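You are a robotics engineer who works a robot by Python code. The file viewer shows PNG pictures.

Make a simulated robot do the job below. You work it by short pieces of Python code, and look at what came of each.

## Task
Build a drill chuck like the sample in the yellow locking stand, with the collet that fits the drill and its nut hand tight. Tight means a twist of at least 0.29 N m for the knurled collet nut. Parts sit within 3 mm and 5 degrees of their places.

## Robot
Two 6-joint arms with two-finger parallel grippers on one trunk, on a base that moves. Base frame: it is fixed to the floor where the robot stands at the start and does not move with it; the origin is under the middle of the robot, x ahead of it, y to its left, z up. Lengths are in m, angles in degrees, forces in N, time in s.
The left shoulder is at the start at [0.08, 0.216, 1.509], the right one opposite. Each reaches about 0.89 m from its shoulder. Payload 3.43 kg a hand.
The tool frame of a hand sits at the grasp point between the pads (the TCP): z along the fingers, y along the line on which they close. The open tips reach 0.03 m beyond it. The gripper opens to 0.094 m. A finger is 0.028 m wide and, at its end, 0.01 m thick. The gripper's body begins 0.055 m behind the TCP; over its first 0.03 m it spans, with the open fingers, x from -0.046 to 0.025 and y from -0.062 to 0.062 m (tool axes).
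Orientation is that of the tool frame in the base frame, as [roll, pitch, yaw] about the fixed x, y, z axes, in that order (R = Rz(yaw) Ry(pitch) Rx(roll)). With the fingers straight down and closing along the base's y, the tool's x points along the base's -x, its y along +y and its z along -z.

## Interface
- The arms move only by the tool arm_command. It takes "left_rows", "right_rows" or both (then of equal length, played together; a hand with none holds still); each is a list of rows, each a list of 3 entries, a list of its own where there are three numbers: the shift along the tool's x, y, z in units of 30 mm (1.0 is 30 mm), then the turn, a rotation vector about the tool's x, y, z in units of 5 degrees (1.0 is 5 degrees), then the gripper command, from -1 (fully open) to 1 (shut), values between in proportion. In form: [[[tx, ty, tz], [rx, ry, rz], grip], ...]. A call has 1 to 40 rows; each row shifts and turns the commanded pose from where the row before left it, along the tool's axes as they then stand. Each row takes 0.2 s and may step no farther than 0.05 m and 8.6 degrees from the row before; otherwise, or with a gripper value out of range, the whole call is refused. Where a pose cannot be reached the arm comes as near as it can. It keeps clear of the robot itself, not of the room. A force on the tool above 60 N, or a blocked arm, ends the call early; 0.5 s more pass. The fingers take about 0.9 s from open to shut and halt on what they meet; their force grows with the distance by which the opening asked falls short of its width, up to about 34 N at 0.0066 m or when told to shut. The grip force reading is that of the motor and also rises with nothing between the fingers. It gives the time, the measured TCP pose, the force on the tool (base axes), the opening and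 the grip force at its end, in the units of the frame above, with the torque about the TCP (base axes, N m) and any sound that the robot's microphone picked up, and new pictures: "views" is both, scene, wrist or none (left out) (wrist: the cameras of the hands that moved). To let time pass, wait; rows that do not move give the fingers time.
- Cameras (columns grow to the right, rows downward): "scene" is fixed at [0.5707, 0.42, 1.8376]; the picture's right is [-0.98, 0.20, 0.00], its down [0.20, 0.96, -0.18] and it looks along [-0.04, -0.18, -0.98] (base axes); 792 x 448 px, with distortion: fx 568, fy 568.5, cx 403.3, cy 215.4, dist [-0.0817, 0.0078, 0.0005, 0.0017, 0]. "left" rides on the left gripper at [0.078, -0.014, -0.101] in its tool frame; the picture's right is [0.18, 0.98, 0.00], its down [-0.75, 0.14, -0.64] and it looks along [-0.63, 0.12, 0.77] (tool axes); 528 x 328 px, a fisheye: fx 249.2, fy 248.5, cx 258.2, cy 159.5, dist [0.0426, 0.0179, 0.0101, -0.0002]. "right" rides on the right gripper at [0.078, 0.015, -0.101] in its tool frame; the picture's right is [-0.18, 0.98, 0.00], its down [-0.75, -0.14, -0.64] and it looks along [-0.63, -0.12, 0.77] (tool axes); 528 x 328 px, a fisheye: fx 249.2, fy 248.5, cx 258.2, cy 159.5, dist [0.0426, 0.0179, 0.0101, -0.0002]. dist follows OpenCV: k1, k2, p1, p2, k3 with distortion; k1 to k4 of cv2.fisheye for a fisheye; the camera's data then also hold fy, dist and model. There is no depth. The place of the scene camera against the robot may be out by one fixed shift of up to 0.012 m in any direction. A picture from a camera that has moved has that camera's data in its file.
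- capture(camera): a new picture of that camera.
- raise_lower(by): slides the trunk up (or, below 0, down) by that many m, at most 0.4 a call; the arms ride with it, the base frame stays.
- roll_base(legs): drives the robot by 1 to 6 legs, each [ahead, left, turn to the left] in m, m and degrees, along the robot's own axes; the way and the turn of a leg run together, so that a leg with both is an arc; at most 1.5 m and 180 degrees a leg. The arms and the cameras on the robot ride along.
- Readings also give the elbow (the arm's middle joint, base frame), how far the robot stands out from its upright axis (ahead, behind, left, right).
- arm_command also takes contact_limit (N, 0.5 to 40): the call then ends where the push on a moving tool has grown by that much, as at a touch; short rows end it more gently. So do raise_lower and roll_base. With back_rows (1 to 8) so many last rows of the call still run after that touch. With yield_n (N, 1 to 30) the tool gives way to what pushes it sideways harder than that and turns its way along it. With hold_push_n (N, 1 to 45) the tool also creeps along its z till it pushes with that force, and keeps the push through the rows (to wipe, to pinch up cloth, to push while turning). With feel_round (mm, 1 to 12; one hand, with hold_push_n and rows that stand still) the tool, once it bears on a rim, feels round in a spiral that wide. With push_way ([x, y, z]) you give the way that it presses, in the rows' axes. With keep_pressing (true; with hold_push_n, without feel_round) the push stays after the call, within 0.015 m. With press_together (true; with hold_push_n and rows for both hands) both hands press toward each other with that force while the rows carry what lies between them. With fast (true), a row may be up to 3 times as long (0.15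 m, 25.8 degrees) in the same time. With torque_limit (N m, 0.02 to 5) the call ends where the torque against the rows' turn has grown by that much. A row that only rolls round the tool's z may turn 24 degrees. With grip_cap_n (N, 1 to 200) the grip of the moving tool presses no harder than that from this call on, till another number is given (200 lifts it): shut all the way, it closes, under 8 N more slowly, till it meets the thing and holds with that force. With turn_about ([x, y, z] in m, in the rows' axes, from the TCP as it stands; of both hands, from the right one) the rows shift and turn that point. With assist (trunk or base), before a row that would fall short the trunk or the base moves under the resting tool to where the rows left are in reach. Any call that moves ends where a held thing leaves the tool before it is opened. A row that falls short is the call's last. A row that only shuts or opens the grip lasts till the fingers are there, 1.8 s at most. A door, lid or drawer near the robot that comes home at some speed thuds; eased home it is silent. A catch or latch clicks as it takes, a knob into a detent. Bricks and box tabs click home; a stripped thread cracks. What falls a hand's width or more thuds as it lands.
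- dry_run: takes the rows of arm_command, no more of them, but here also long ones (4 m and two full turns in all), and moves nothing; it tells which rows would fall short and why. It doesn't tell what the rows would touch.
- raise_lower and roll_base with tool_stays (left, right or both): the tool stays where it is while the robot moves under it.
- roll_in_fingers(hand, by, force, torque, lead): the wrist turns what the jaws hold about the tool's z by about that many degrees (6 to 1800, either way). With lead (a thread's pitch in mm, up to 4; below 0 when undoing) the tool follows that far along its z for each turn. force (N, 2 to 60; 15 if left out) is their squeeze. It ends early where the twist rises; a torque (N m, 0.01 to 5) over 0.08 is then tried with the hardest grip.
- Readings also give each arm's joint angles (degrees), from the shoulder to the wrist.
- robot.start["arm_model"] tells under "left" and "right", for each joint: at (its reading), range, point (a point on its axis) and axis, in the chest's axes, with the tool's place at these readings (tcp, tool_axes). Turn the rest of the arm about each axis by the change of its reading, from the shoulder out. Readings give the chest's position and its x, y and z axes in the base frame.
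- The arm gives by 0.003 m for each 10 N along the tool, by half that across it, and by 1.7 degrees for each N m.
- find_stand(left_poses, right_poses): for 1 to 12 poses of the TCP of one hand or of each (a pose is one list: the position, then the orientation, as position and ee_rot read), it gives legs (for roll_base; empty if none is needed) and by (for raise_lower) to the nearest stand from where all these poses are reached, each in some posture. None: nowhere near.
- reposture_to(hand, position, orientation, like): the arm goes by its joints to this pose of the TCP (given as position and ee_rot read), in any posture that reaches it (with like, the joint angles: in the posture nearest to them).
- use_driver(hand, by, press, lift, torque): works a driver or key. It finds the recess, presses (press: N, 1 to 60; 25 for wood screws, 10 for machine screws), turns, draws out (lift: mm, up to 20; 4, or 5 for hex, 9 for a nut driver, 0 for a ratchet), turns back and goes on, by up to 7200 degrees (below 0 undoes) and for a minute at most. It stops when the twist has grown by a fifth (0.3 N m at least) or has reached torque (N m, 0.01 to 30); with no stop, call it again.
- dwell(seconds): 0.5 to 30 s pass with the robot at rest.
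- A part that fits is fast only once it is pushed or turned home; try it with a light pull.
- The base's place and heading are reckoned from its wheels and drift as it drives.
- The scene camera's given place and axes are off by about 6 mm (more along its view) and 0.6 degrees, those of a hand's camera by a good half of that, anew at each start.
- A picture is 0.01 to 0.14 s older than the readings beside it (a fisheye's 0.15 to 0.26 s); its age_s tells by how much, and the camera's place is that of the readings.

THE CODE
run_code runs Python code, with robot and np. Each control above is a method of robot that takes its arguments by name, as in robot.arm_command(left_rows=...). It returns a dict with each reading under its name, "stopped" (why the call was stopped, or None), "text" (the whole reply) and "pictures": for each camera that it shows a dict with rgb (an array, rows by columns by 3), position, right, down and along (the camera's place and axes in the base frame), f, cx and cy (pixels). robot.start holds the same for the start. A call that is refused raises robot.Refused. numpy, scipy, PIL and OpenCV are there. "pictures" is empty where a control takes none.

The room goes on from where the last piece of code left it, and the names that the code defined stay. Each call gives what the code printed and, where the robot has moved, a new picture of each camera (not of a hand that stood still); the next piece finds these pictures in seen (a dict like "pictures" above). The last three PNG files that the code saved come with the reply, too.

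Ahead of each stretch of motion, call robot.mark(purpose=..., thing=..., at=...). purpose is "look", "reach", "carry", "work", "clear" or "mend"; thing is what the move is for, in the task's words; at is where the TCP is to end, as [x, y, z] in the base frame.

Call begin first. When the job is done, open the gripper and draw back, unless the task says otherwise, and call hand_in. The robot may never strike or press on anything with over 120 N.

Request:
begin()

```text
The code runs in /workdir/runs/start0.
clock: 0.0
left_position: [0.4105, 0.4547, 1.0]
left_ee_rot: [179.9, -0.1, 180.0]
left_ft_force: [0.3, -0.1, 0.1]
left_wrist_torque: [0.02, 0.0, 0.0]
left_gripper_width: 0.0939
left_gripper_force: 0.0
left_joint angles: [35.9, 8.7, 0.0, 96.8, 0.0, -105.5, -35.9]
left_elbow: [0.1551, 0.2678, 1.1562]
right_position: [0.637, -0.0345, 1.1742]
right_ee_rot: [-180.0, 0.0, -180.0]
right_ft_force: [-0.1, -0.3, 0.5]
right_wrist_torque: [0.03, 0.0, -0.02]
right_gripper_width: 0.0941
right_gripper_force: 0.1
right_joint angles: [-18.1, 45.0, 0.0, 70.0, 0.0, -115.0, 18.1]
right_elbow: [0.3485, -0.1293, 1.2778]
trunk travel left (down, up): [-0.84, 0.0]
robot x, y, heading: [0.0003, 0.0029, -0.1]
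stands out: [0.687, 0.332, 0.517, 0.304]
chest position: [-0.0007, 0.0001, 1.5079]
chest axes: [[1.0, 0.0, -0.0003], [0.0, 1.0, -0.0001], [0.0003, 0.0001, 1.0]]
at 0 s; pictures: scene, right, left
```

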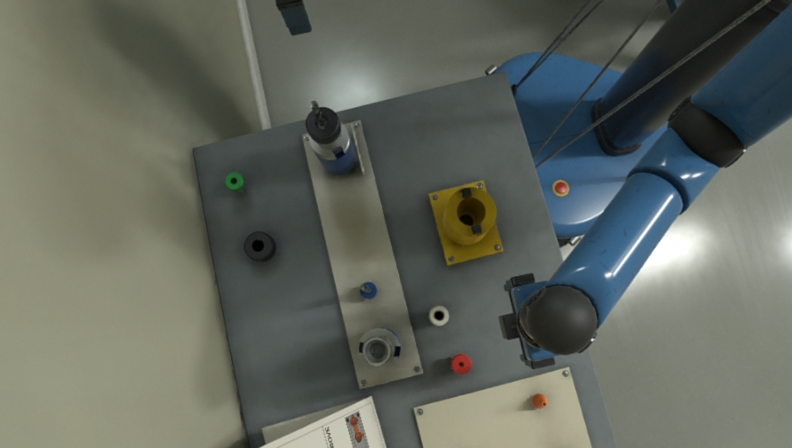

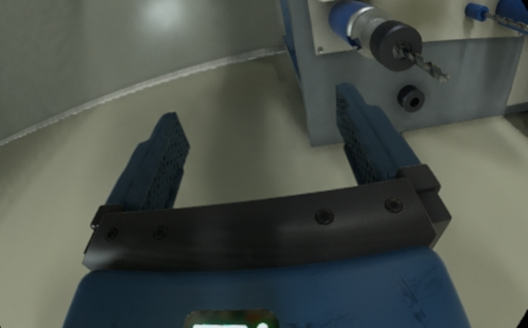

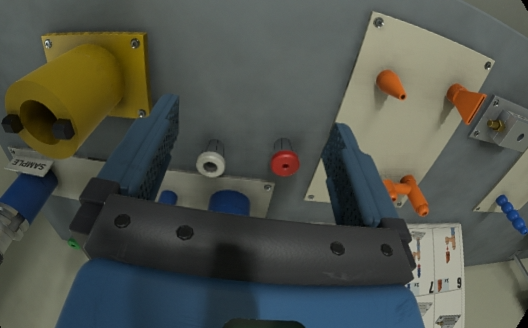

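```python
from PIL import Image
import cv2
S=robot.start
print(S.keys())
for k,v in S['pictures'].items():
    print(k,{a:(b if a!='rgb' else b.shape) for a,b in v.items()})
print(S['arm_model'])
def save(img,name,box=None,sc=3):
    im=Image.fromarray(img)
    if box: im=im.crop(box)
    im=im.resize((int(im.width*sc),int(im.height*sc)),Image.BICUBIC); im.save(name)
save(S['pictures']['scene']['rgb'],'s.png',(190,80,590,420),3.5)
save(S['pictures']['left']['rgb'],'l.png',None,3)
save(S['pictures']['right']['rgb'],'r.png',(270,0,528,160),5)
```

```text
dict_keys(['stopped', 'text', 'clock', 'left_position', 'left_ee_rot', 'left_ft_force', 'left_wrist_torque', 'left_gripper_width', 'left_gripper_force', 'left_joint angles', 'left_elbow', 'right_position', 'right_ee_rot', 'right_ft_force', 'right_wrist_torque', 'right_gripper_width', 'right_gripper_force', 'right_joint angles', 'right_elbow', 'trunk travel left (down, up)', 'robot x, y, heading', 'stands out', 'chest position', 'chest axes', 'pictures', 'arm_model'])
scene {'position': array([0.5707, 0.42  , 1.8376]), 'right': array([-0.9796,  0.2008,  0.    ]), 'down': array([ 0.1975,  0.9637, -0.1799]), 'along': array([-0.0361, -0.1762, -0.9837]), 'f': 568.0, 'cx': 403.3, 'cy': 215.4, 'fy': 568.5, 'dist': array([-0.0817,  0.0078,  0.0005,  0.0017,  0.    ]), 'model': 'radial', 'age_s': 0.022, 'rgb': (448, 792, 3)}
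right {'position': array([ 0.5595, -0.0194,  1.2745]), 'right': array([ 1.857e-01,  9.826e-01, -9.000e-04]), 'down': array([ 0.7529, -0.1417,  0.6427]), 'along': array([ 0.6314, -0.1199, -0.7661]), 'f': 249.2, 'cx': 258.2, 'cy': 159.5, 'fy': 248.5, 'dist': array([ 0.0426,  0.0179,  0.0101, -0.0002]), 'model': 'fisheye', 'age_s': 0.212, 'rgb': (328, 528, 3)}
left {'position': array([0.3331, 0.439 , 1.0996]), 'right': array([-1.849e-01,  9.828e-01, -8.000e-04]), 'down': array([0.7533, 0.1423, 0.6421]), 'along': array([ 0.6312,  0.1181, -0.7666]), 'f': 249.2, 'cx': 258.2, 'cy': 159.5, 'fy': 248.5, 'dist': array([ 0.0426,  0.0179,  0.0101, -0.0002]), 'model': 'fisheye', 'age_s': 0.18, 'rgb': (328, 528, 3)}
{'left': {'at': [35.92, 8.69, 0.0, 96.78, 0.0, -105.47, -35.91], 'range': [[-107.0, 107.0], [-66.0, 124.0], [0.0, 0.0], [2.0, 147.0], [-164.0, 164.0], [-115.0, 115.0], [-172.0, 172.0]], 'point': [[0.0796, 0.2155, 0.1021], [0.0796, 0.2155, 0.0002], [0.0929, 0.2251, -0.1072], [0.1537, 0.2691, -0.3524], [0.241, 0.3323, -0.3609], [0.4095, 0.4544, -0.3033], [0.4096, 0.4544, -0.3733]], 'axis': [[-0.0003, -0.0001, 1.0], [0.5866, -0.8099, 0.0001], [0.0, 0.0, 0.0], [0.5866, -0.8099, 0.0001], [-0.7805, -0.5653, -0.2671], [0.5866, -0.8099, 0.0], [-0.0003, -0.0002, 1.0]], 'slides': [False, False, False, False, False, False, False], 'tcp': [0.4096, 0.4545, -0.5083], 'tool_axes': [[-1.0, -0.0001, -0.0003], [-0.0001, 1.0, 0.0002], [0.0003, 0.0002, -1.0]]}, 'right': {'at': [-18.08, 44.96, 0.0, 70.03, -0.01, -114.98, 18.08], 'range': [[-107.0, 107.0], [-66.0, 124.0], [0.0, 0.0], [2.0, 147.0], [-164.0, 164.0], [-115.0, 115.0], [-172.0, 172.0]], 'point': [[0.0796, -0.2158, 0.1021], [0.0796, -0.2158, 0.0002], [0.1527, -0.1919, -0.0767], [0.348, -0.1281, -0.23], [0.4504, -0.0947, -0.2206], [0.6365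, -0.0339, -0.1294], [0.6365, -0.034, -0.1994]], 'axis': [[0.0003, 0.0001, -1.0], [0.3104, -0.9506, 0.0], [0.0, 0.0, 0.0], [0.3104, -0.9506, 0.0], [0.8615, 0.2813, 0.4226], [0.3103, -0.9506, 0.0002], [0.0004, -0.0001, -1.0]], 'slides': [False, False, False, False, False, False, False], 'tcp': [0.6366, -0.034, -0.3344], 'tool_axes': [[-1.0, 0.0001, -0.0004], [0.0001, 1.0, -0.0001], [0.0004, -0.0001, -1.0]]}}
at 0 s; pictures: s.png, l.png, r.png
```

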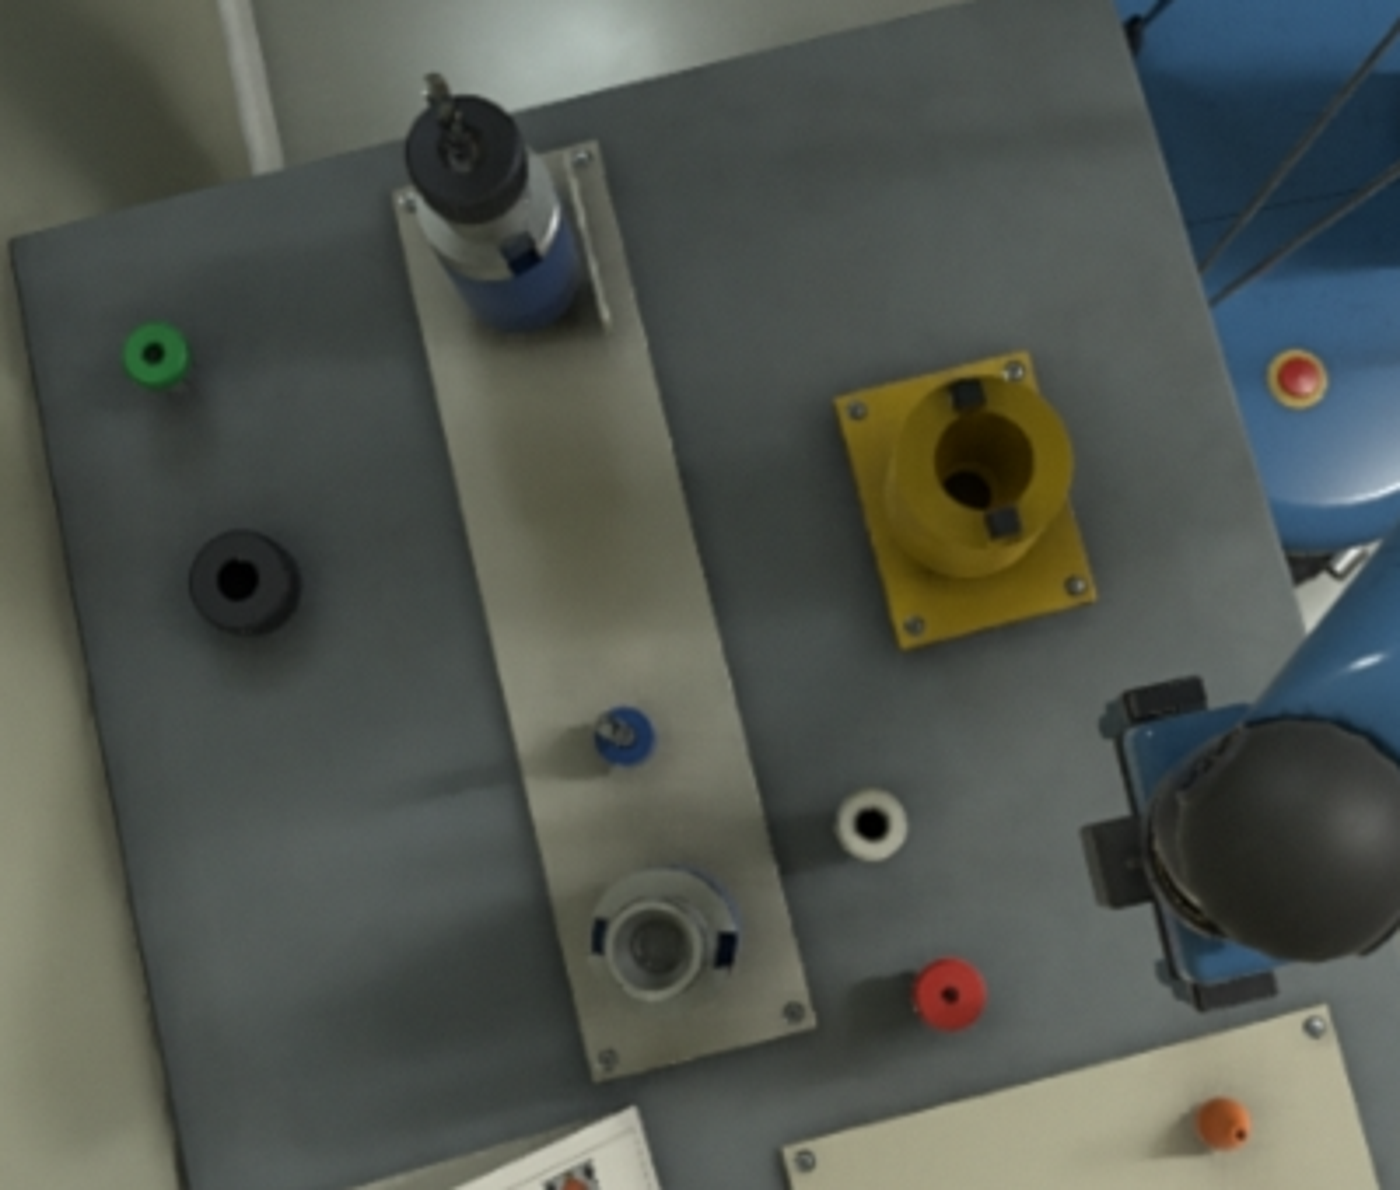

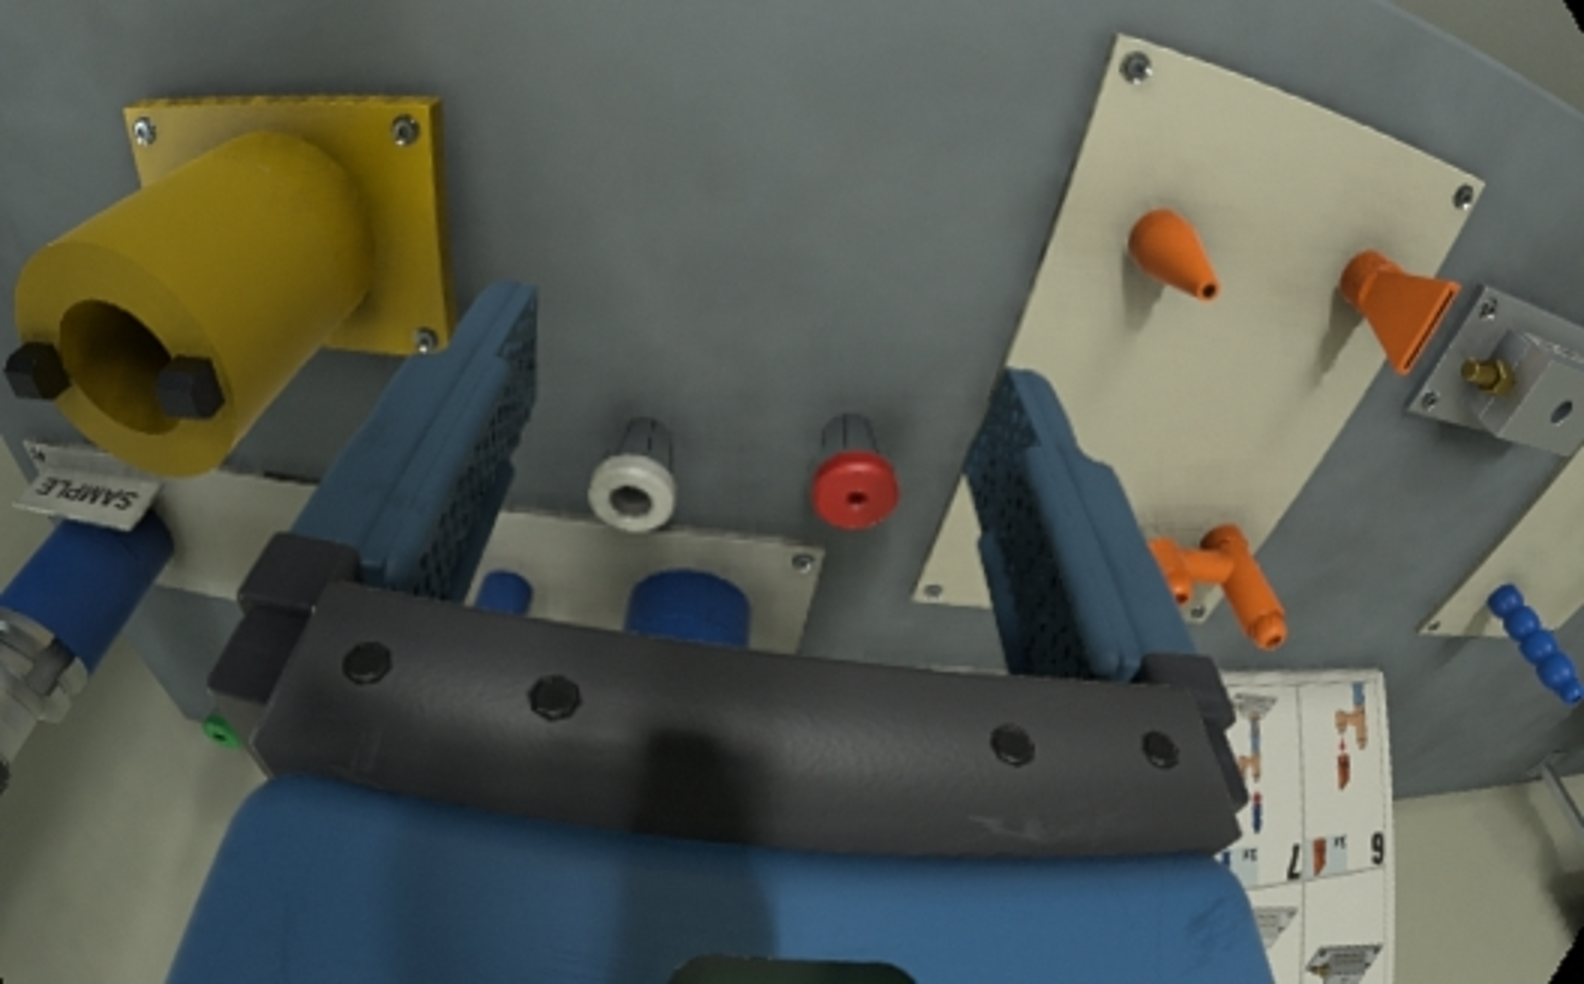

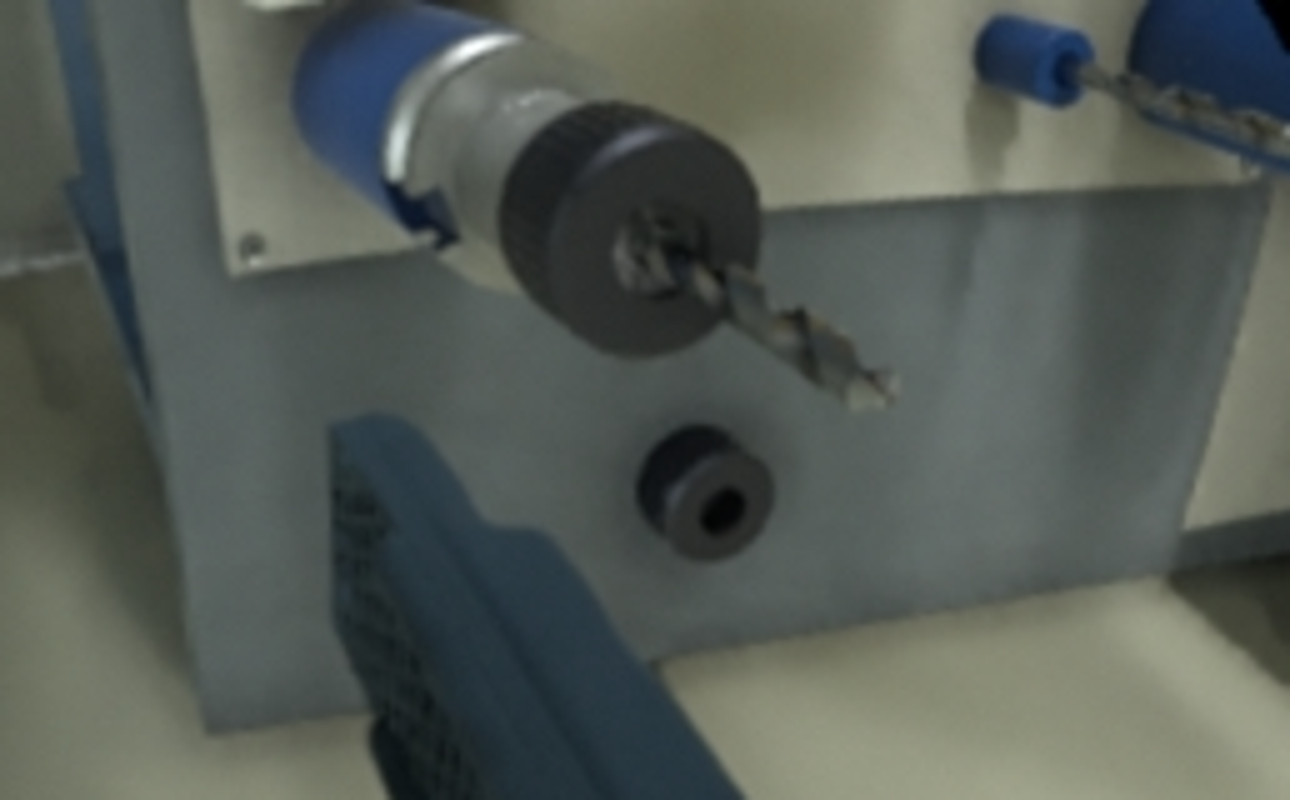

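```python
from scipy.spatial.transform import Rotation as Rot
from scipy.optimize import least_squares
def Kof(p): return np.array([[p['f'],0,p['cx']],[0,p['fy'],p['cy']],[0,0,1.]])
def Rof(p):
    M=np.stack([p['right'],p['down'],p['along']],1).astype(float)
    U,_,Vt=np.linalg.svd(M); return U@Vt
def ray(p,uv):
    uv=np.array(uv,float).reshape(-1,1,2)
    if p['model']=='fisheye': n=cv2.fisheye.undistortPoints(uv,Kof(p),np.array(p['dist'],float))
    else: n=cv2.undistortPoints(uv,Kof(p),np.array(p['dist'],float))
    n=n.reshape(-1,2); d=np.c_[n,np.ones(len(n))]@Rof(p).T
    d/=np.linalg.norm(d,axis=1,keepdims=True)
    return d if len(d)>1 else d[0]
def proj(p,X):
    X=np.array(X,float).reshape(-1,3); c=(X-p['position'])@Rof(p)
    if p['model']=='fisheye':
        r=np.hypot(c[:,0],c[:,1]); th=np.arctan2(r,c[:,2]); k=p['dist']
        td=th*(1+k[0]*th**2+k[1]*th**4+k[2]*th**6+k[3]*th**8)
        u=np.c_[p['f']*td*c[:,0]/np.maximum(r,1e-12)+p['cx'],p['fy']*td*c[:,1]/np.maximum(r,1e-12)+p['cy']]
    else:
        u=cv2.projectPoints(c,np.zeros(3),np.zeros(3),Kof(p),np.array(p['dist'],float))[0].reshape(-1,2)
    return u if len(u)>1 else u[0]
def onz(p,uv,z):
    d=ray(p,uv); o=np.array(p['position'])
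    if d.ndim==1: return o+d*(z-o[2])/d[2]
    return o+d*((z-o[2])/d[:,2])[:,None]
def tri(*obs):
    A=np.zeros((3,3));b=np.zeros(3)
    for p,uv in obs:
        d=ray(p,uv);M=np.eye(3)-np.outer(d,d);A+=M;b+=M@p['position']
    X=np.linalg.solve(A,b)
    return X.round(4),[round(float(np.linalg.norm(np.cross(X-p['position'],ray(p,uv)))),4) for p,uv in obs]
def cap(cam,n=8):
    ims=[]
    for i in range(n):
        r=robot.capture(camera=cam); p=r['pictures'][cam]; ims.append(p['rgb'].astype(float))
    p=dict(p); p['f32']=np.mean(ims,0); p['rgb']=np.clip(p['f32']+.5,0,255).astype(np.uint8); p['r']={k:v for k,v in r.items() if k!='pictures'}
    return p
def zoom(p,box,sc,name=None,gain=1.0,grid=10,gam=1.0,pts=None):
    from PIL import ImageDraw
    a=p.get('f32',p['rgb']).astype(np.float32)
    x0,y0,x1,y1=box
    a=a[y0:y1,x0:x1]; a=cv2.resize(a,None,fx=sc,fy=sc,interpolation=cv2.INTER_CUBIC)
    a=np.clip(255*(np.clip(a*gain,0,255)/255)**gam,0,255).astype(np.uint8)
    im=Image.fromarray(a); d=ImageDraw.Draw(im)
    if grid:
        for x in range(-(-x0//grid)*grid,x1,grid):
            X=(x-x0+.5)*sc; d.line([X,0,X,8],fill=(255,255,0)); d.text((X+2,8),str(x),fill=(255,255,0))
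        for y in range(-(-y0//grid)*grid,y1,grid):
            Y=(y-y0+.5)*sc; d.line([0,Y,8,Y],fill=(255,255,0)); d.text((10,Y-4),str(y),fill=(255,255,0))
    if pts is not None:
        for u,v in np.array(pts).reshape(-1,2):
            X=(u-x0+.5)*sc;Y=(v-y0+.5)*sc; d.ellipse([X-1,Y-1,X+1,Y+1],fill=(255,0,255))
    if name: im.save(name)
    return im
s0=cap('scene',12); l0=cap('left',12); r0=cap('right',12)
print(s0['r']['text'])
zoom(s0,(340,270,480,385),10,'a.png',1.4)
zoom(s0,(210,90,380,270),7,'b.png',1.6)
zoom(s0,(420,170,515,275),11,'c.png',1.6)
```

```text
taken
at 0 s; pictures: a.png, b.png, c.png
```

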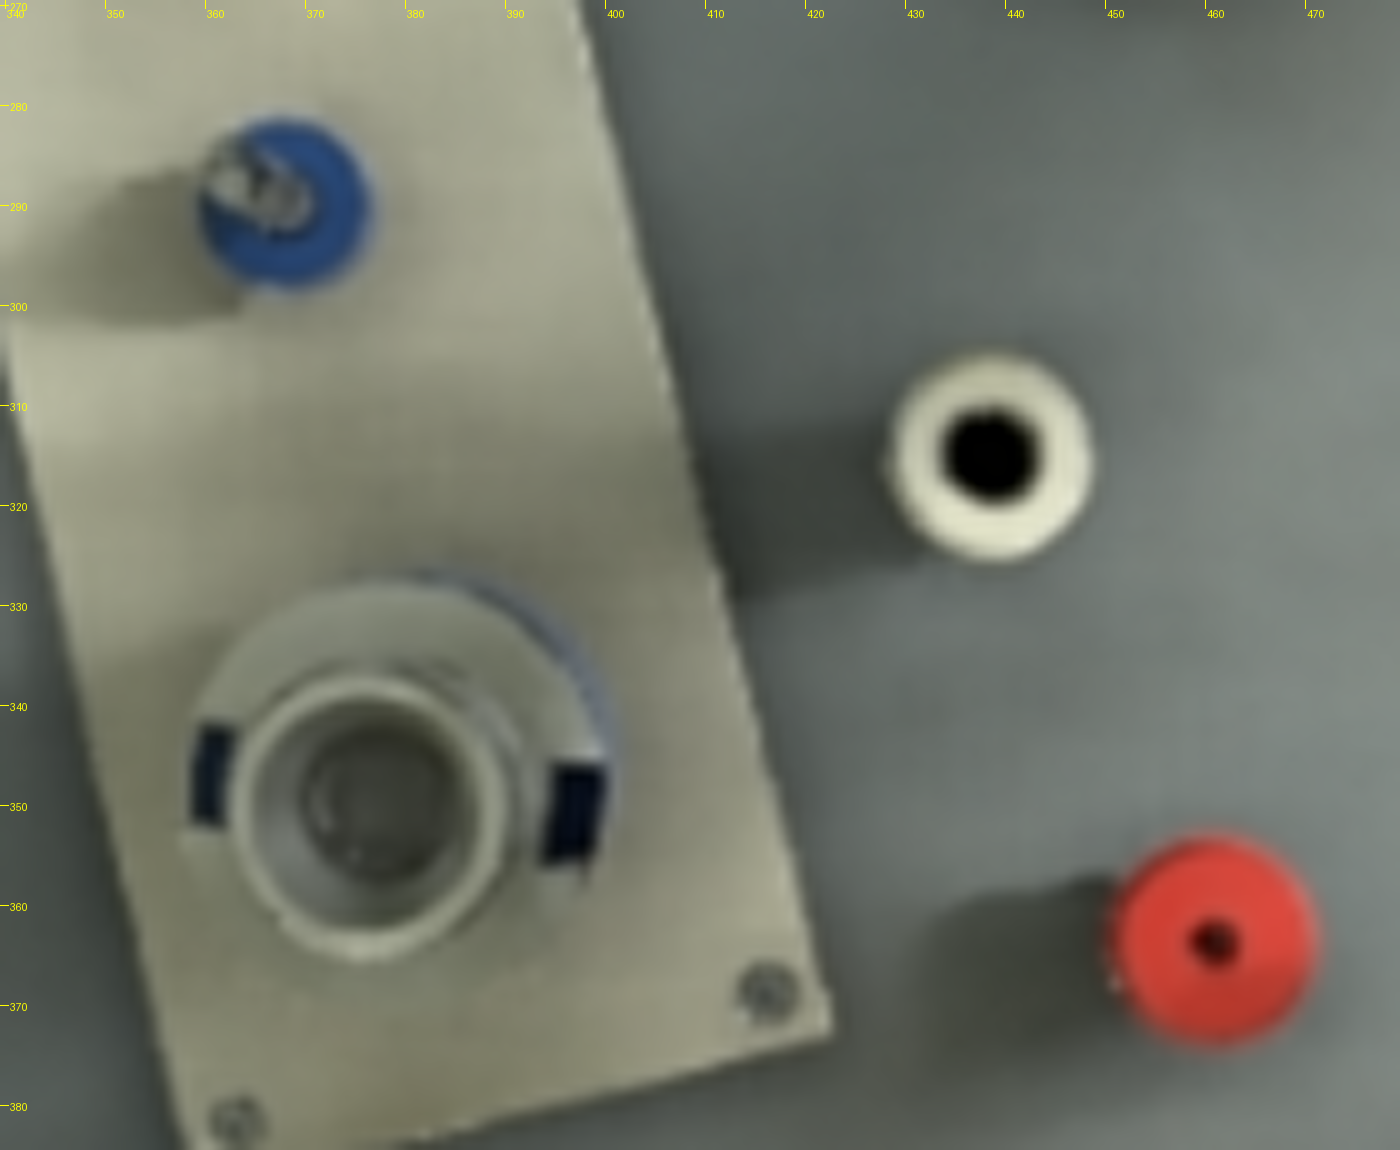

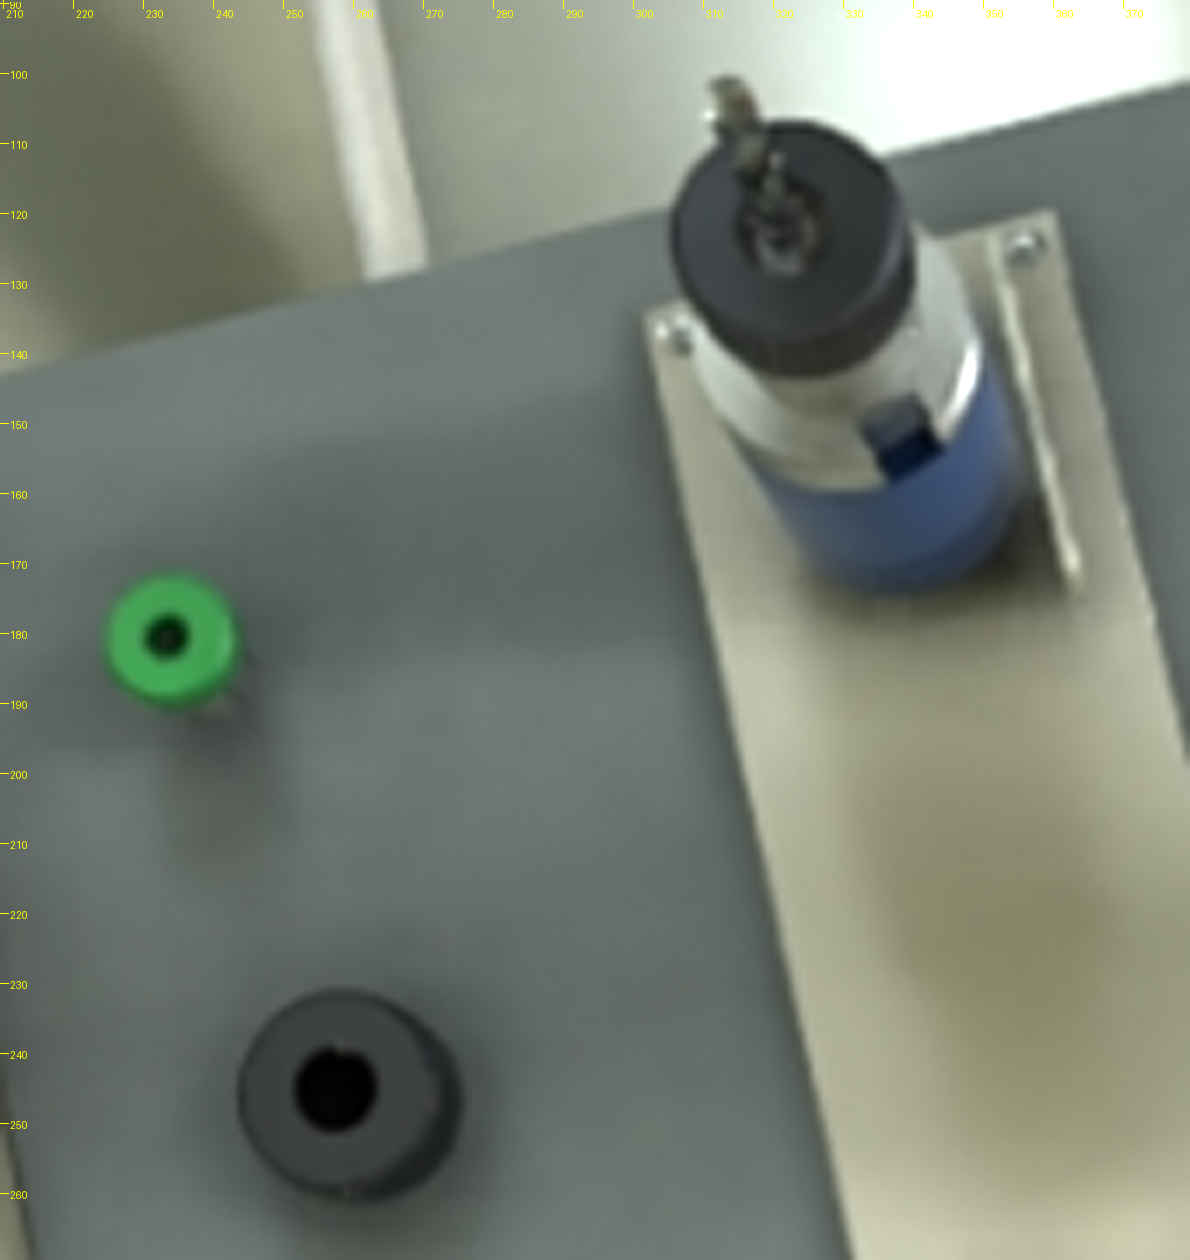

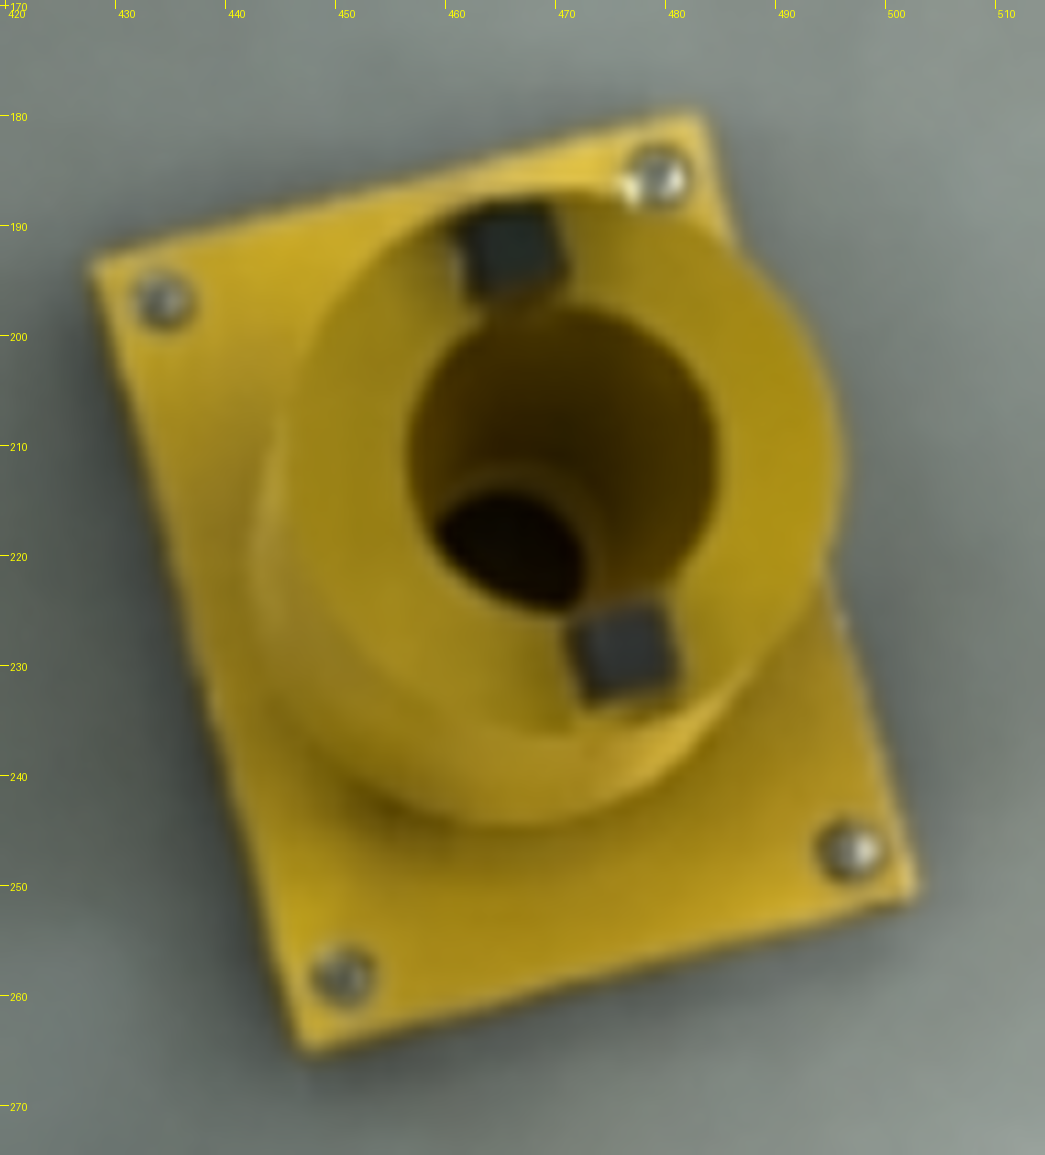

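```python
zoom(l0,(0,20,170,270),5,'a.png',1.6)
zoom(l0,(150,120,330,225),8,'b.png',1.6)
zoom(r0,(300,0,528,130),7,'c.png',1.7)
```

```text
at 0 s; pictures: a.png, b.png, c.png
```

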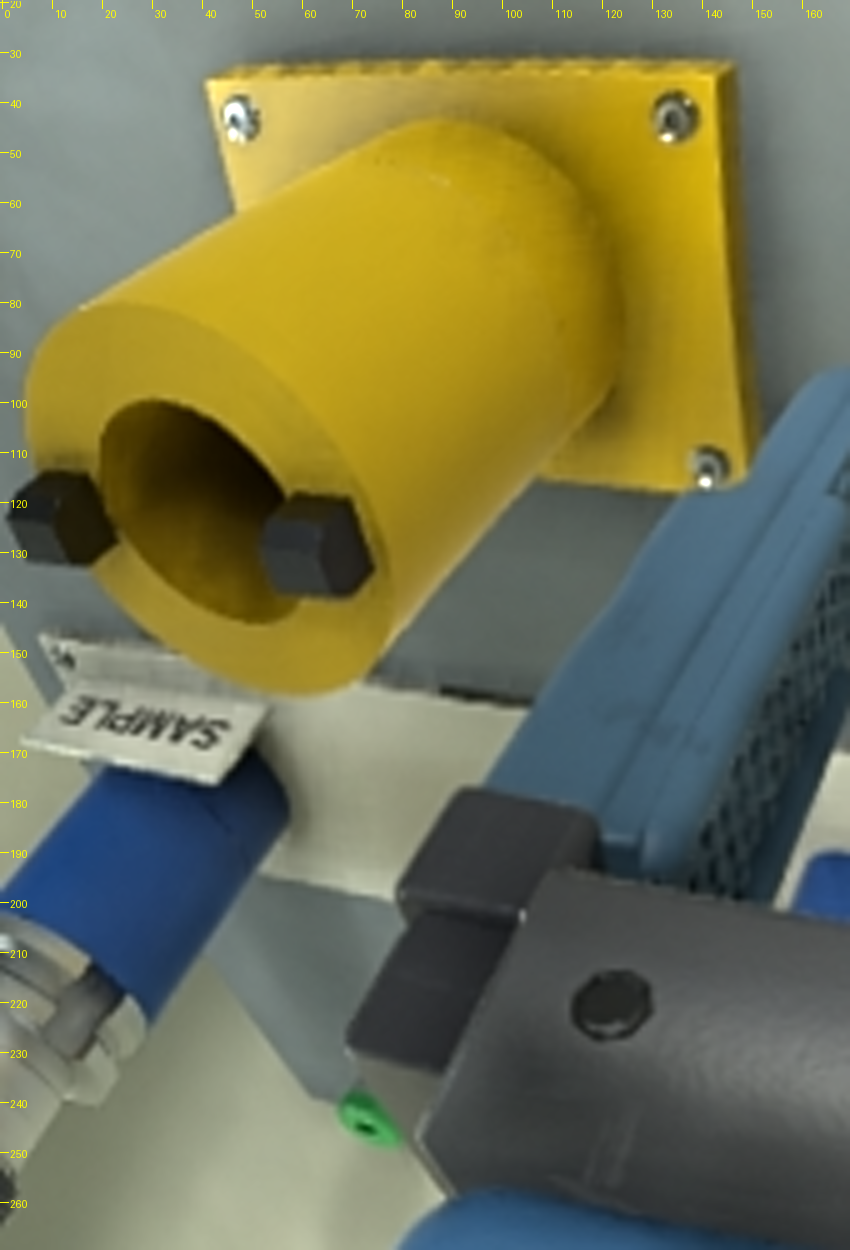

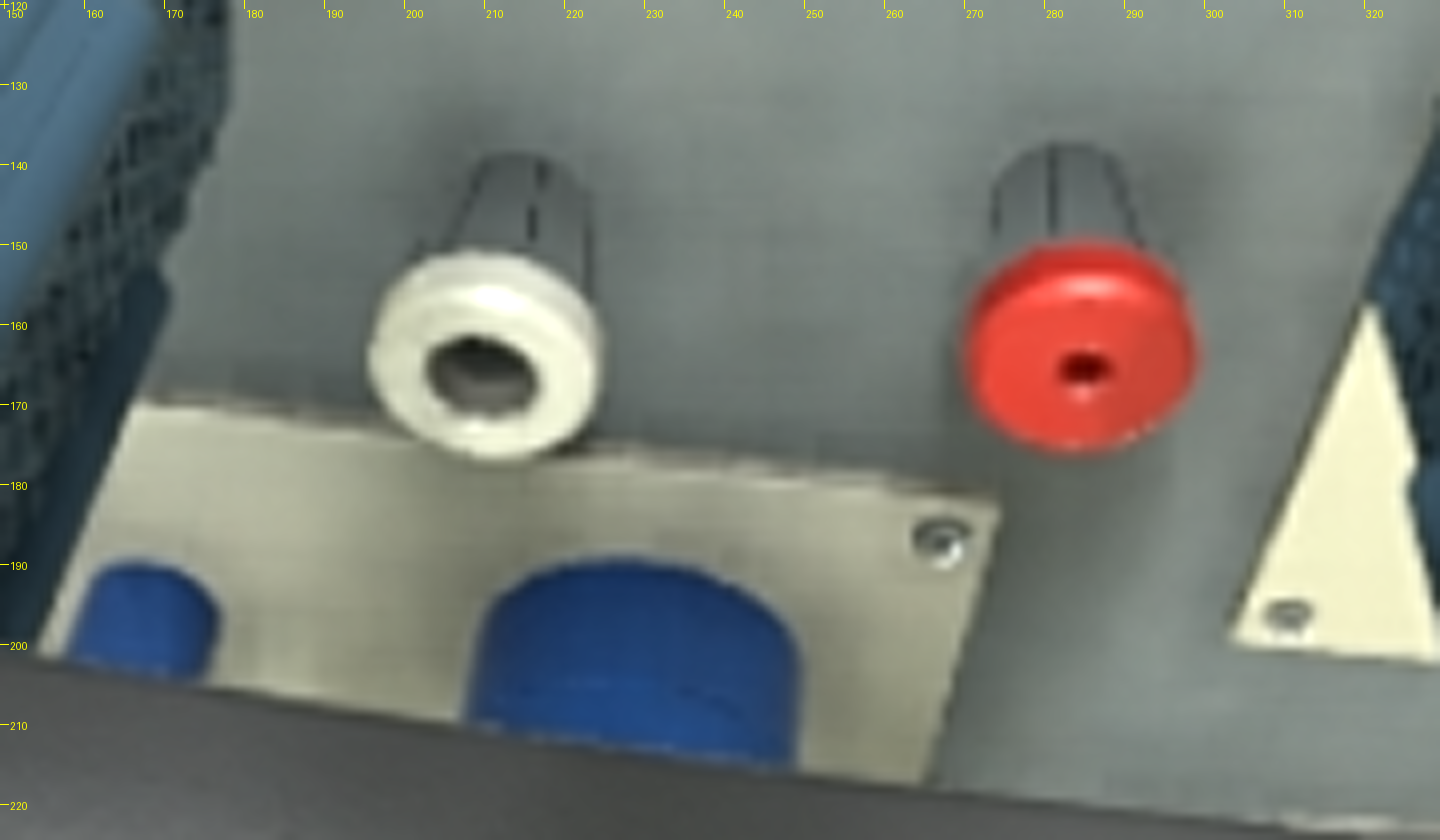

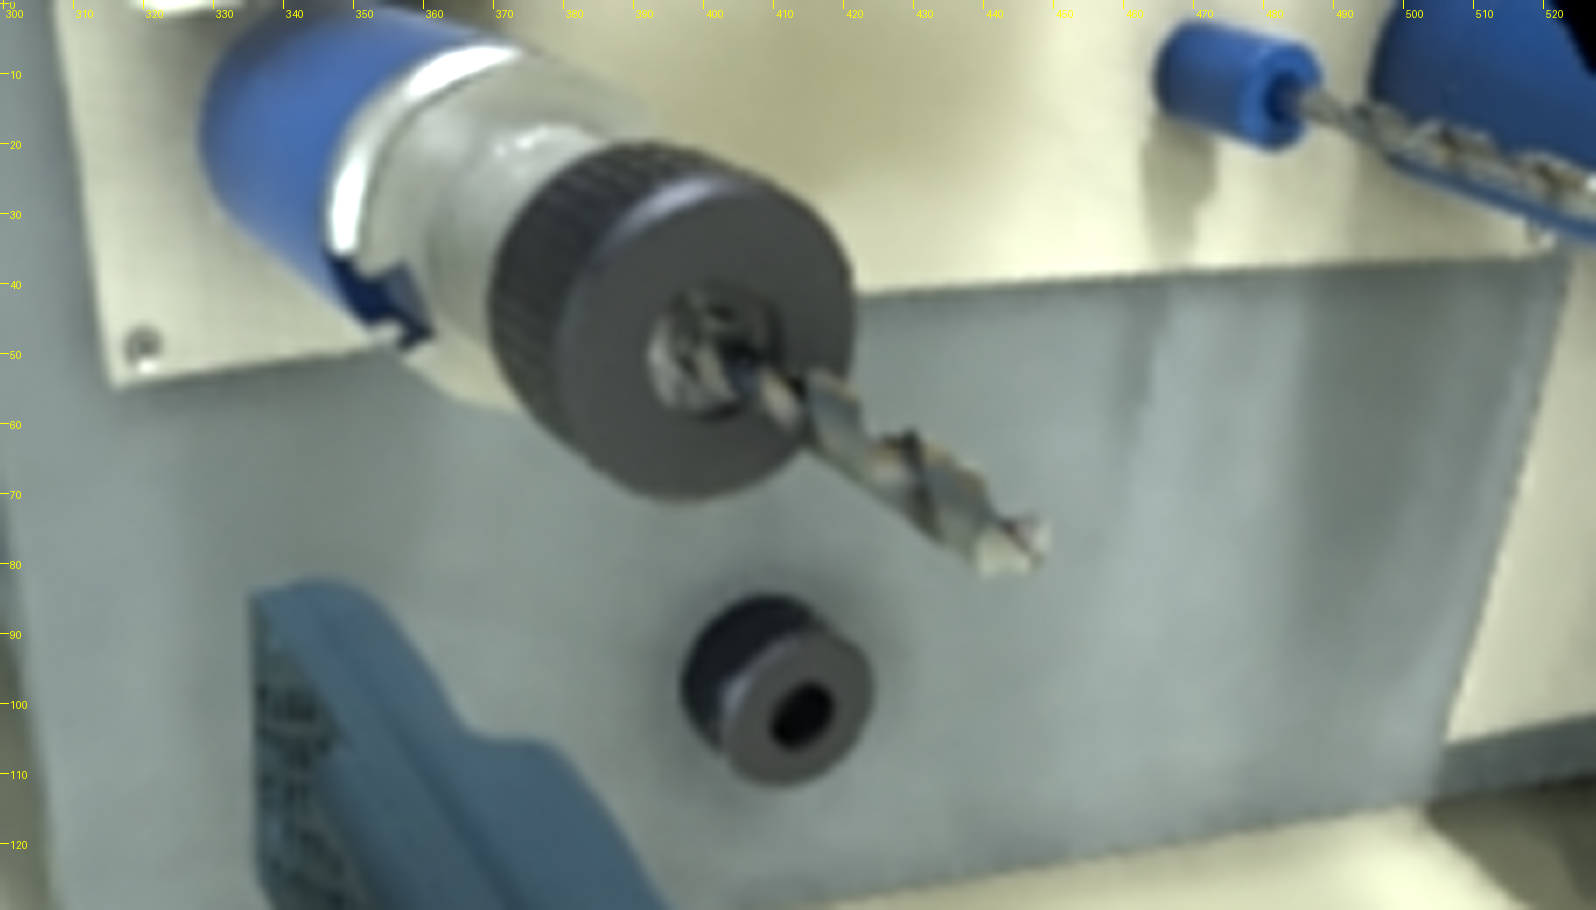

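```python
F={
'ys_near_r':[(s0,(479,185.8)),(l0,(47.2,43.2))],
'ys_near_l':[(s0,(496.6,246.8)),(l0,(134.5,43))],
'ys_far_l':[(s0,(450.6,258.2)),(l0,(141.2,113))],
'keyR':[(s0,(466.3,191.8)),(l0,(6,123))],
'keyL':[(s0,(476.4,228.2)),(l0,(57.5,129.5))],
'hole':[(s0,(470.7,211.2)),(l0,(40.5,122))],
'white':[(s0,(438.6,315.1)),(l0,(209.7,166.5))],
'red':[(s0,(460.9,363.6)),(l0,(285,166))],
'green':[(s0,(233.2,180.4)),(l0,(72.5,244.7))],
'rack_nl':[(s0,(416.2,368.8)),(l0,(267,187))],
'rack_nr':[(s0,(355.6,124.7)),(l0,(12,151))],
'rack_fr':[(s0,(306,137.5)),(r0,(320,49.3))],
'rack_fl':[(s0,(363.2,381.8)),(r0,(519.5,32.5))],
'nut':[(s0,(257.4,245.1)),(r0,(414.2,101.8))],
'snut':[(s0,(321,121.6)),(r0,(401.5,49.5))],
'stip':[(s0,(314,103.5)),(r0,(444.5,78))],
'dpot':[(s0,(367.6,289.8)),(r0,(483,13))],
}
for k,v in F.items(): print(k,*tri(*v))
```

```text
ys_near_r [0.3998 0.2256 0.8754] [0.0048, 0.0048]
ys_near_l [0.3944 0.3365 0.8867] [0.0032, 0.0032]
ys_far_l [0.4726 0.3378 0.8806] [0.0013, 0.0013]
keyR [0.4371 0.2496 0.9713] [0.0027, 0.0027]
keyL [0.4343 0.3092 0.9742] [0.0022, 0.0022]
hole [0.4368 0.2809 0.9637] [0.004, 0.004]
white [0.5131 0.4228 0.9044] [0.0024, 0.0024]
red [0.4958 0.5028 0.9056] [0.0049, 0.0049]
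green [0.8122 0.1296 0.8883] [0.0008, 0.0008]
rack_nl [0.5669 0.4995 0.8698] [0.0047, 0.0047]
rack_nr [0.5882 0.0661 0.8582] [0.0032, 0.0032]
rack_fr [0.6825 0.065  0.8503] [0.0035, 0.0035]
rack_fl [0.6627 0.508  0.8557] [0.0049, 0.0049]
nut [0.7951 0.2463 0.8757] [0.0042, 0.0042]
snut [0.635  0.1133 1.0388] [0.0026, 0.0026]
stip [0.6348 0.1138 1.1127] [0.0032, 0.0032]
dpot [0.6225 0.3607 0.8881] [0.0033, 0.0033]
at 0 s; pictures: none, as the robot has not moved
```

```python
zoom(s0,(460,0,792,300),4.5,'a.png',1.5,20)
zoom(r0,(0,0,528,200),3,'b.png',1.7,20)
zoom(s0,(0,0,792,448),2,'c.png',1.5,50)
for n,uv in dict(fr=(193,149),nr=(505,72),nl=(612,440),fl=(247,440)).items(): print(n,onz(s0,uv,0.86).round(3))
for n,uv in dict(w1=(491,70),w2=(577,241),sk1=(265,125),sk2=(242,5)).items(): print(n,[onz(s0,uv,z).round(3) for z in (0.0,0.05,0.1)])
for n,uv in dict(b1=(500,66),b2=(540,53),b3=(600,68),b4=(560,237),b5=(600,215),col=(620,130),es=(560,187)).items(): print(n,[onz(s0,uv,z).round(3) for z in (0.2,0.3)])
```

```text
fr [0.884 0.048 0.86 ]
nr [0.297 0.019 0.86 ]
nl [0.271 0.687 0.86 ]
fl [0.866 0.564 0.86 ]
w1 [array([ 0.102, -0.351,  0.   ]), array([ 0.115, -0.33 ,  0.05 ]), array([ 0.127, -0.309,  0.1  ])]
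w2 [array([-0.038,  0.289,  0.   ]), array([-0.022,  0.292,  0.05 ]), array([-0.005,  0.296,  0.1  ])]
sk1 [array([ 0.903, -0.311,  0.   ]), array([ 0.894, -0.291,  0.05 ]), array([ 0.885, -0.272,  0.1  ])]
sk2 [array([ 0.919, -0.781,  0.   ]), array([ 0.909, -0.748,  0.05 ]), array([ 0.9  , -0.715,  0.1  ])]
b1 [array([ 0.122, -0.275,  0.2  ]), array([ 0.15 , -0.232,  0.3  ])]
b2 [array([-0.012, -0.293,  0.2  ]), array([ 0.024, -0.25 ,  0.3  ])]
b3 [array([-0.185, -0.208,  0.2  ]), array([-0.139, -0.17 ,  0.3  ])]
b4 [array([0.074, 0.282, 0.2  ]), array([0.105, 0.29 , 0.3  ])]
b5 [array([-0.059,  0.242,  0.2  ]), array([-0.021,  0.253,  0.3  ])]
col [array([-0.19, -0.  ,  0.2 ]), array([-0.144,  0.025,  0.3  ])]
es [array([0.037, 0.136, 0.2  ]), array([0.07 , 0.153, 0.3  ])]
at 0 s; pictures: a.png, b.png, c.png
```

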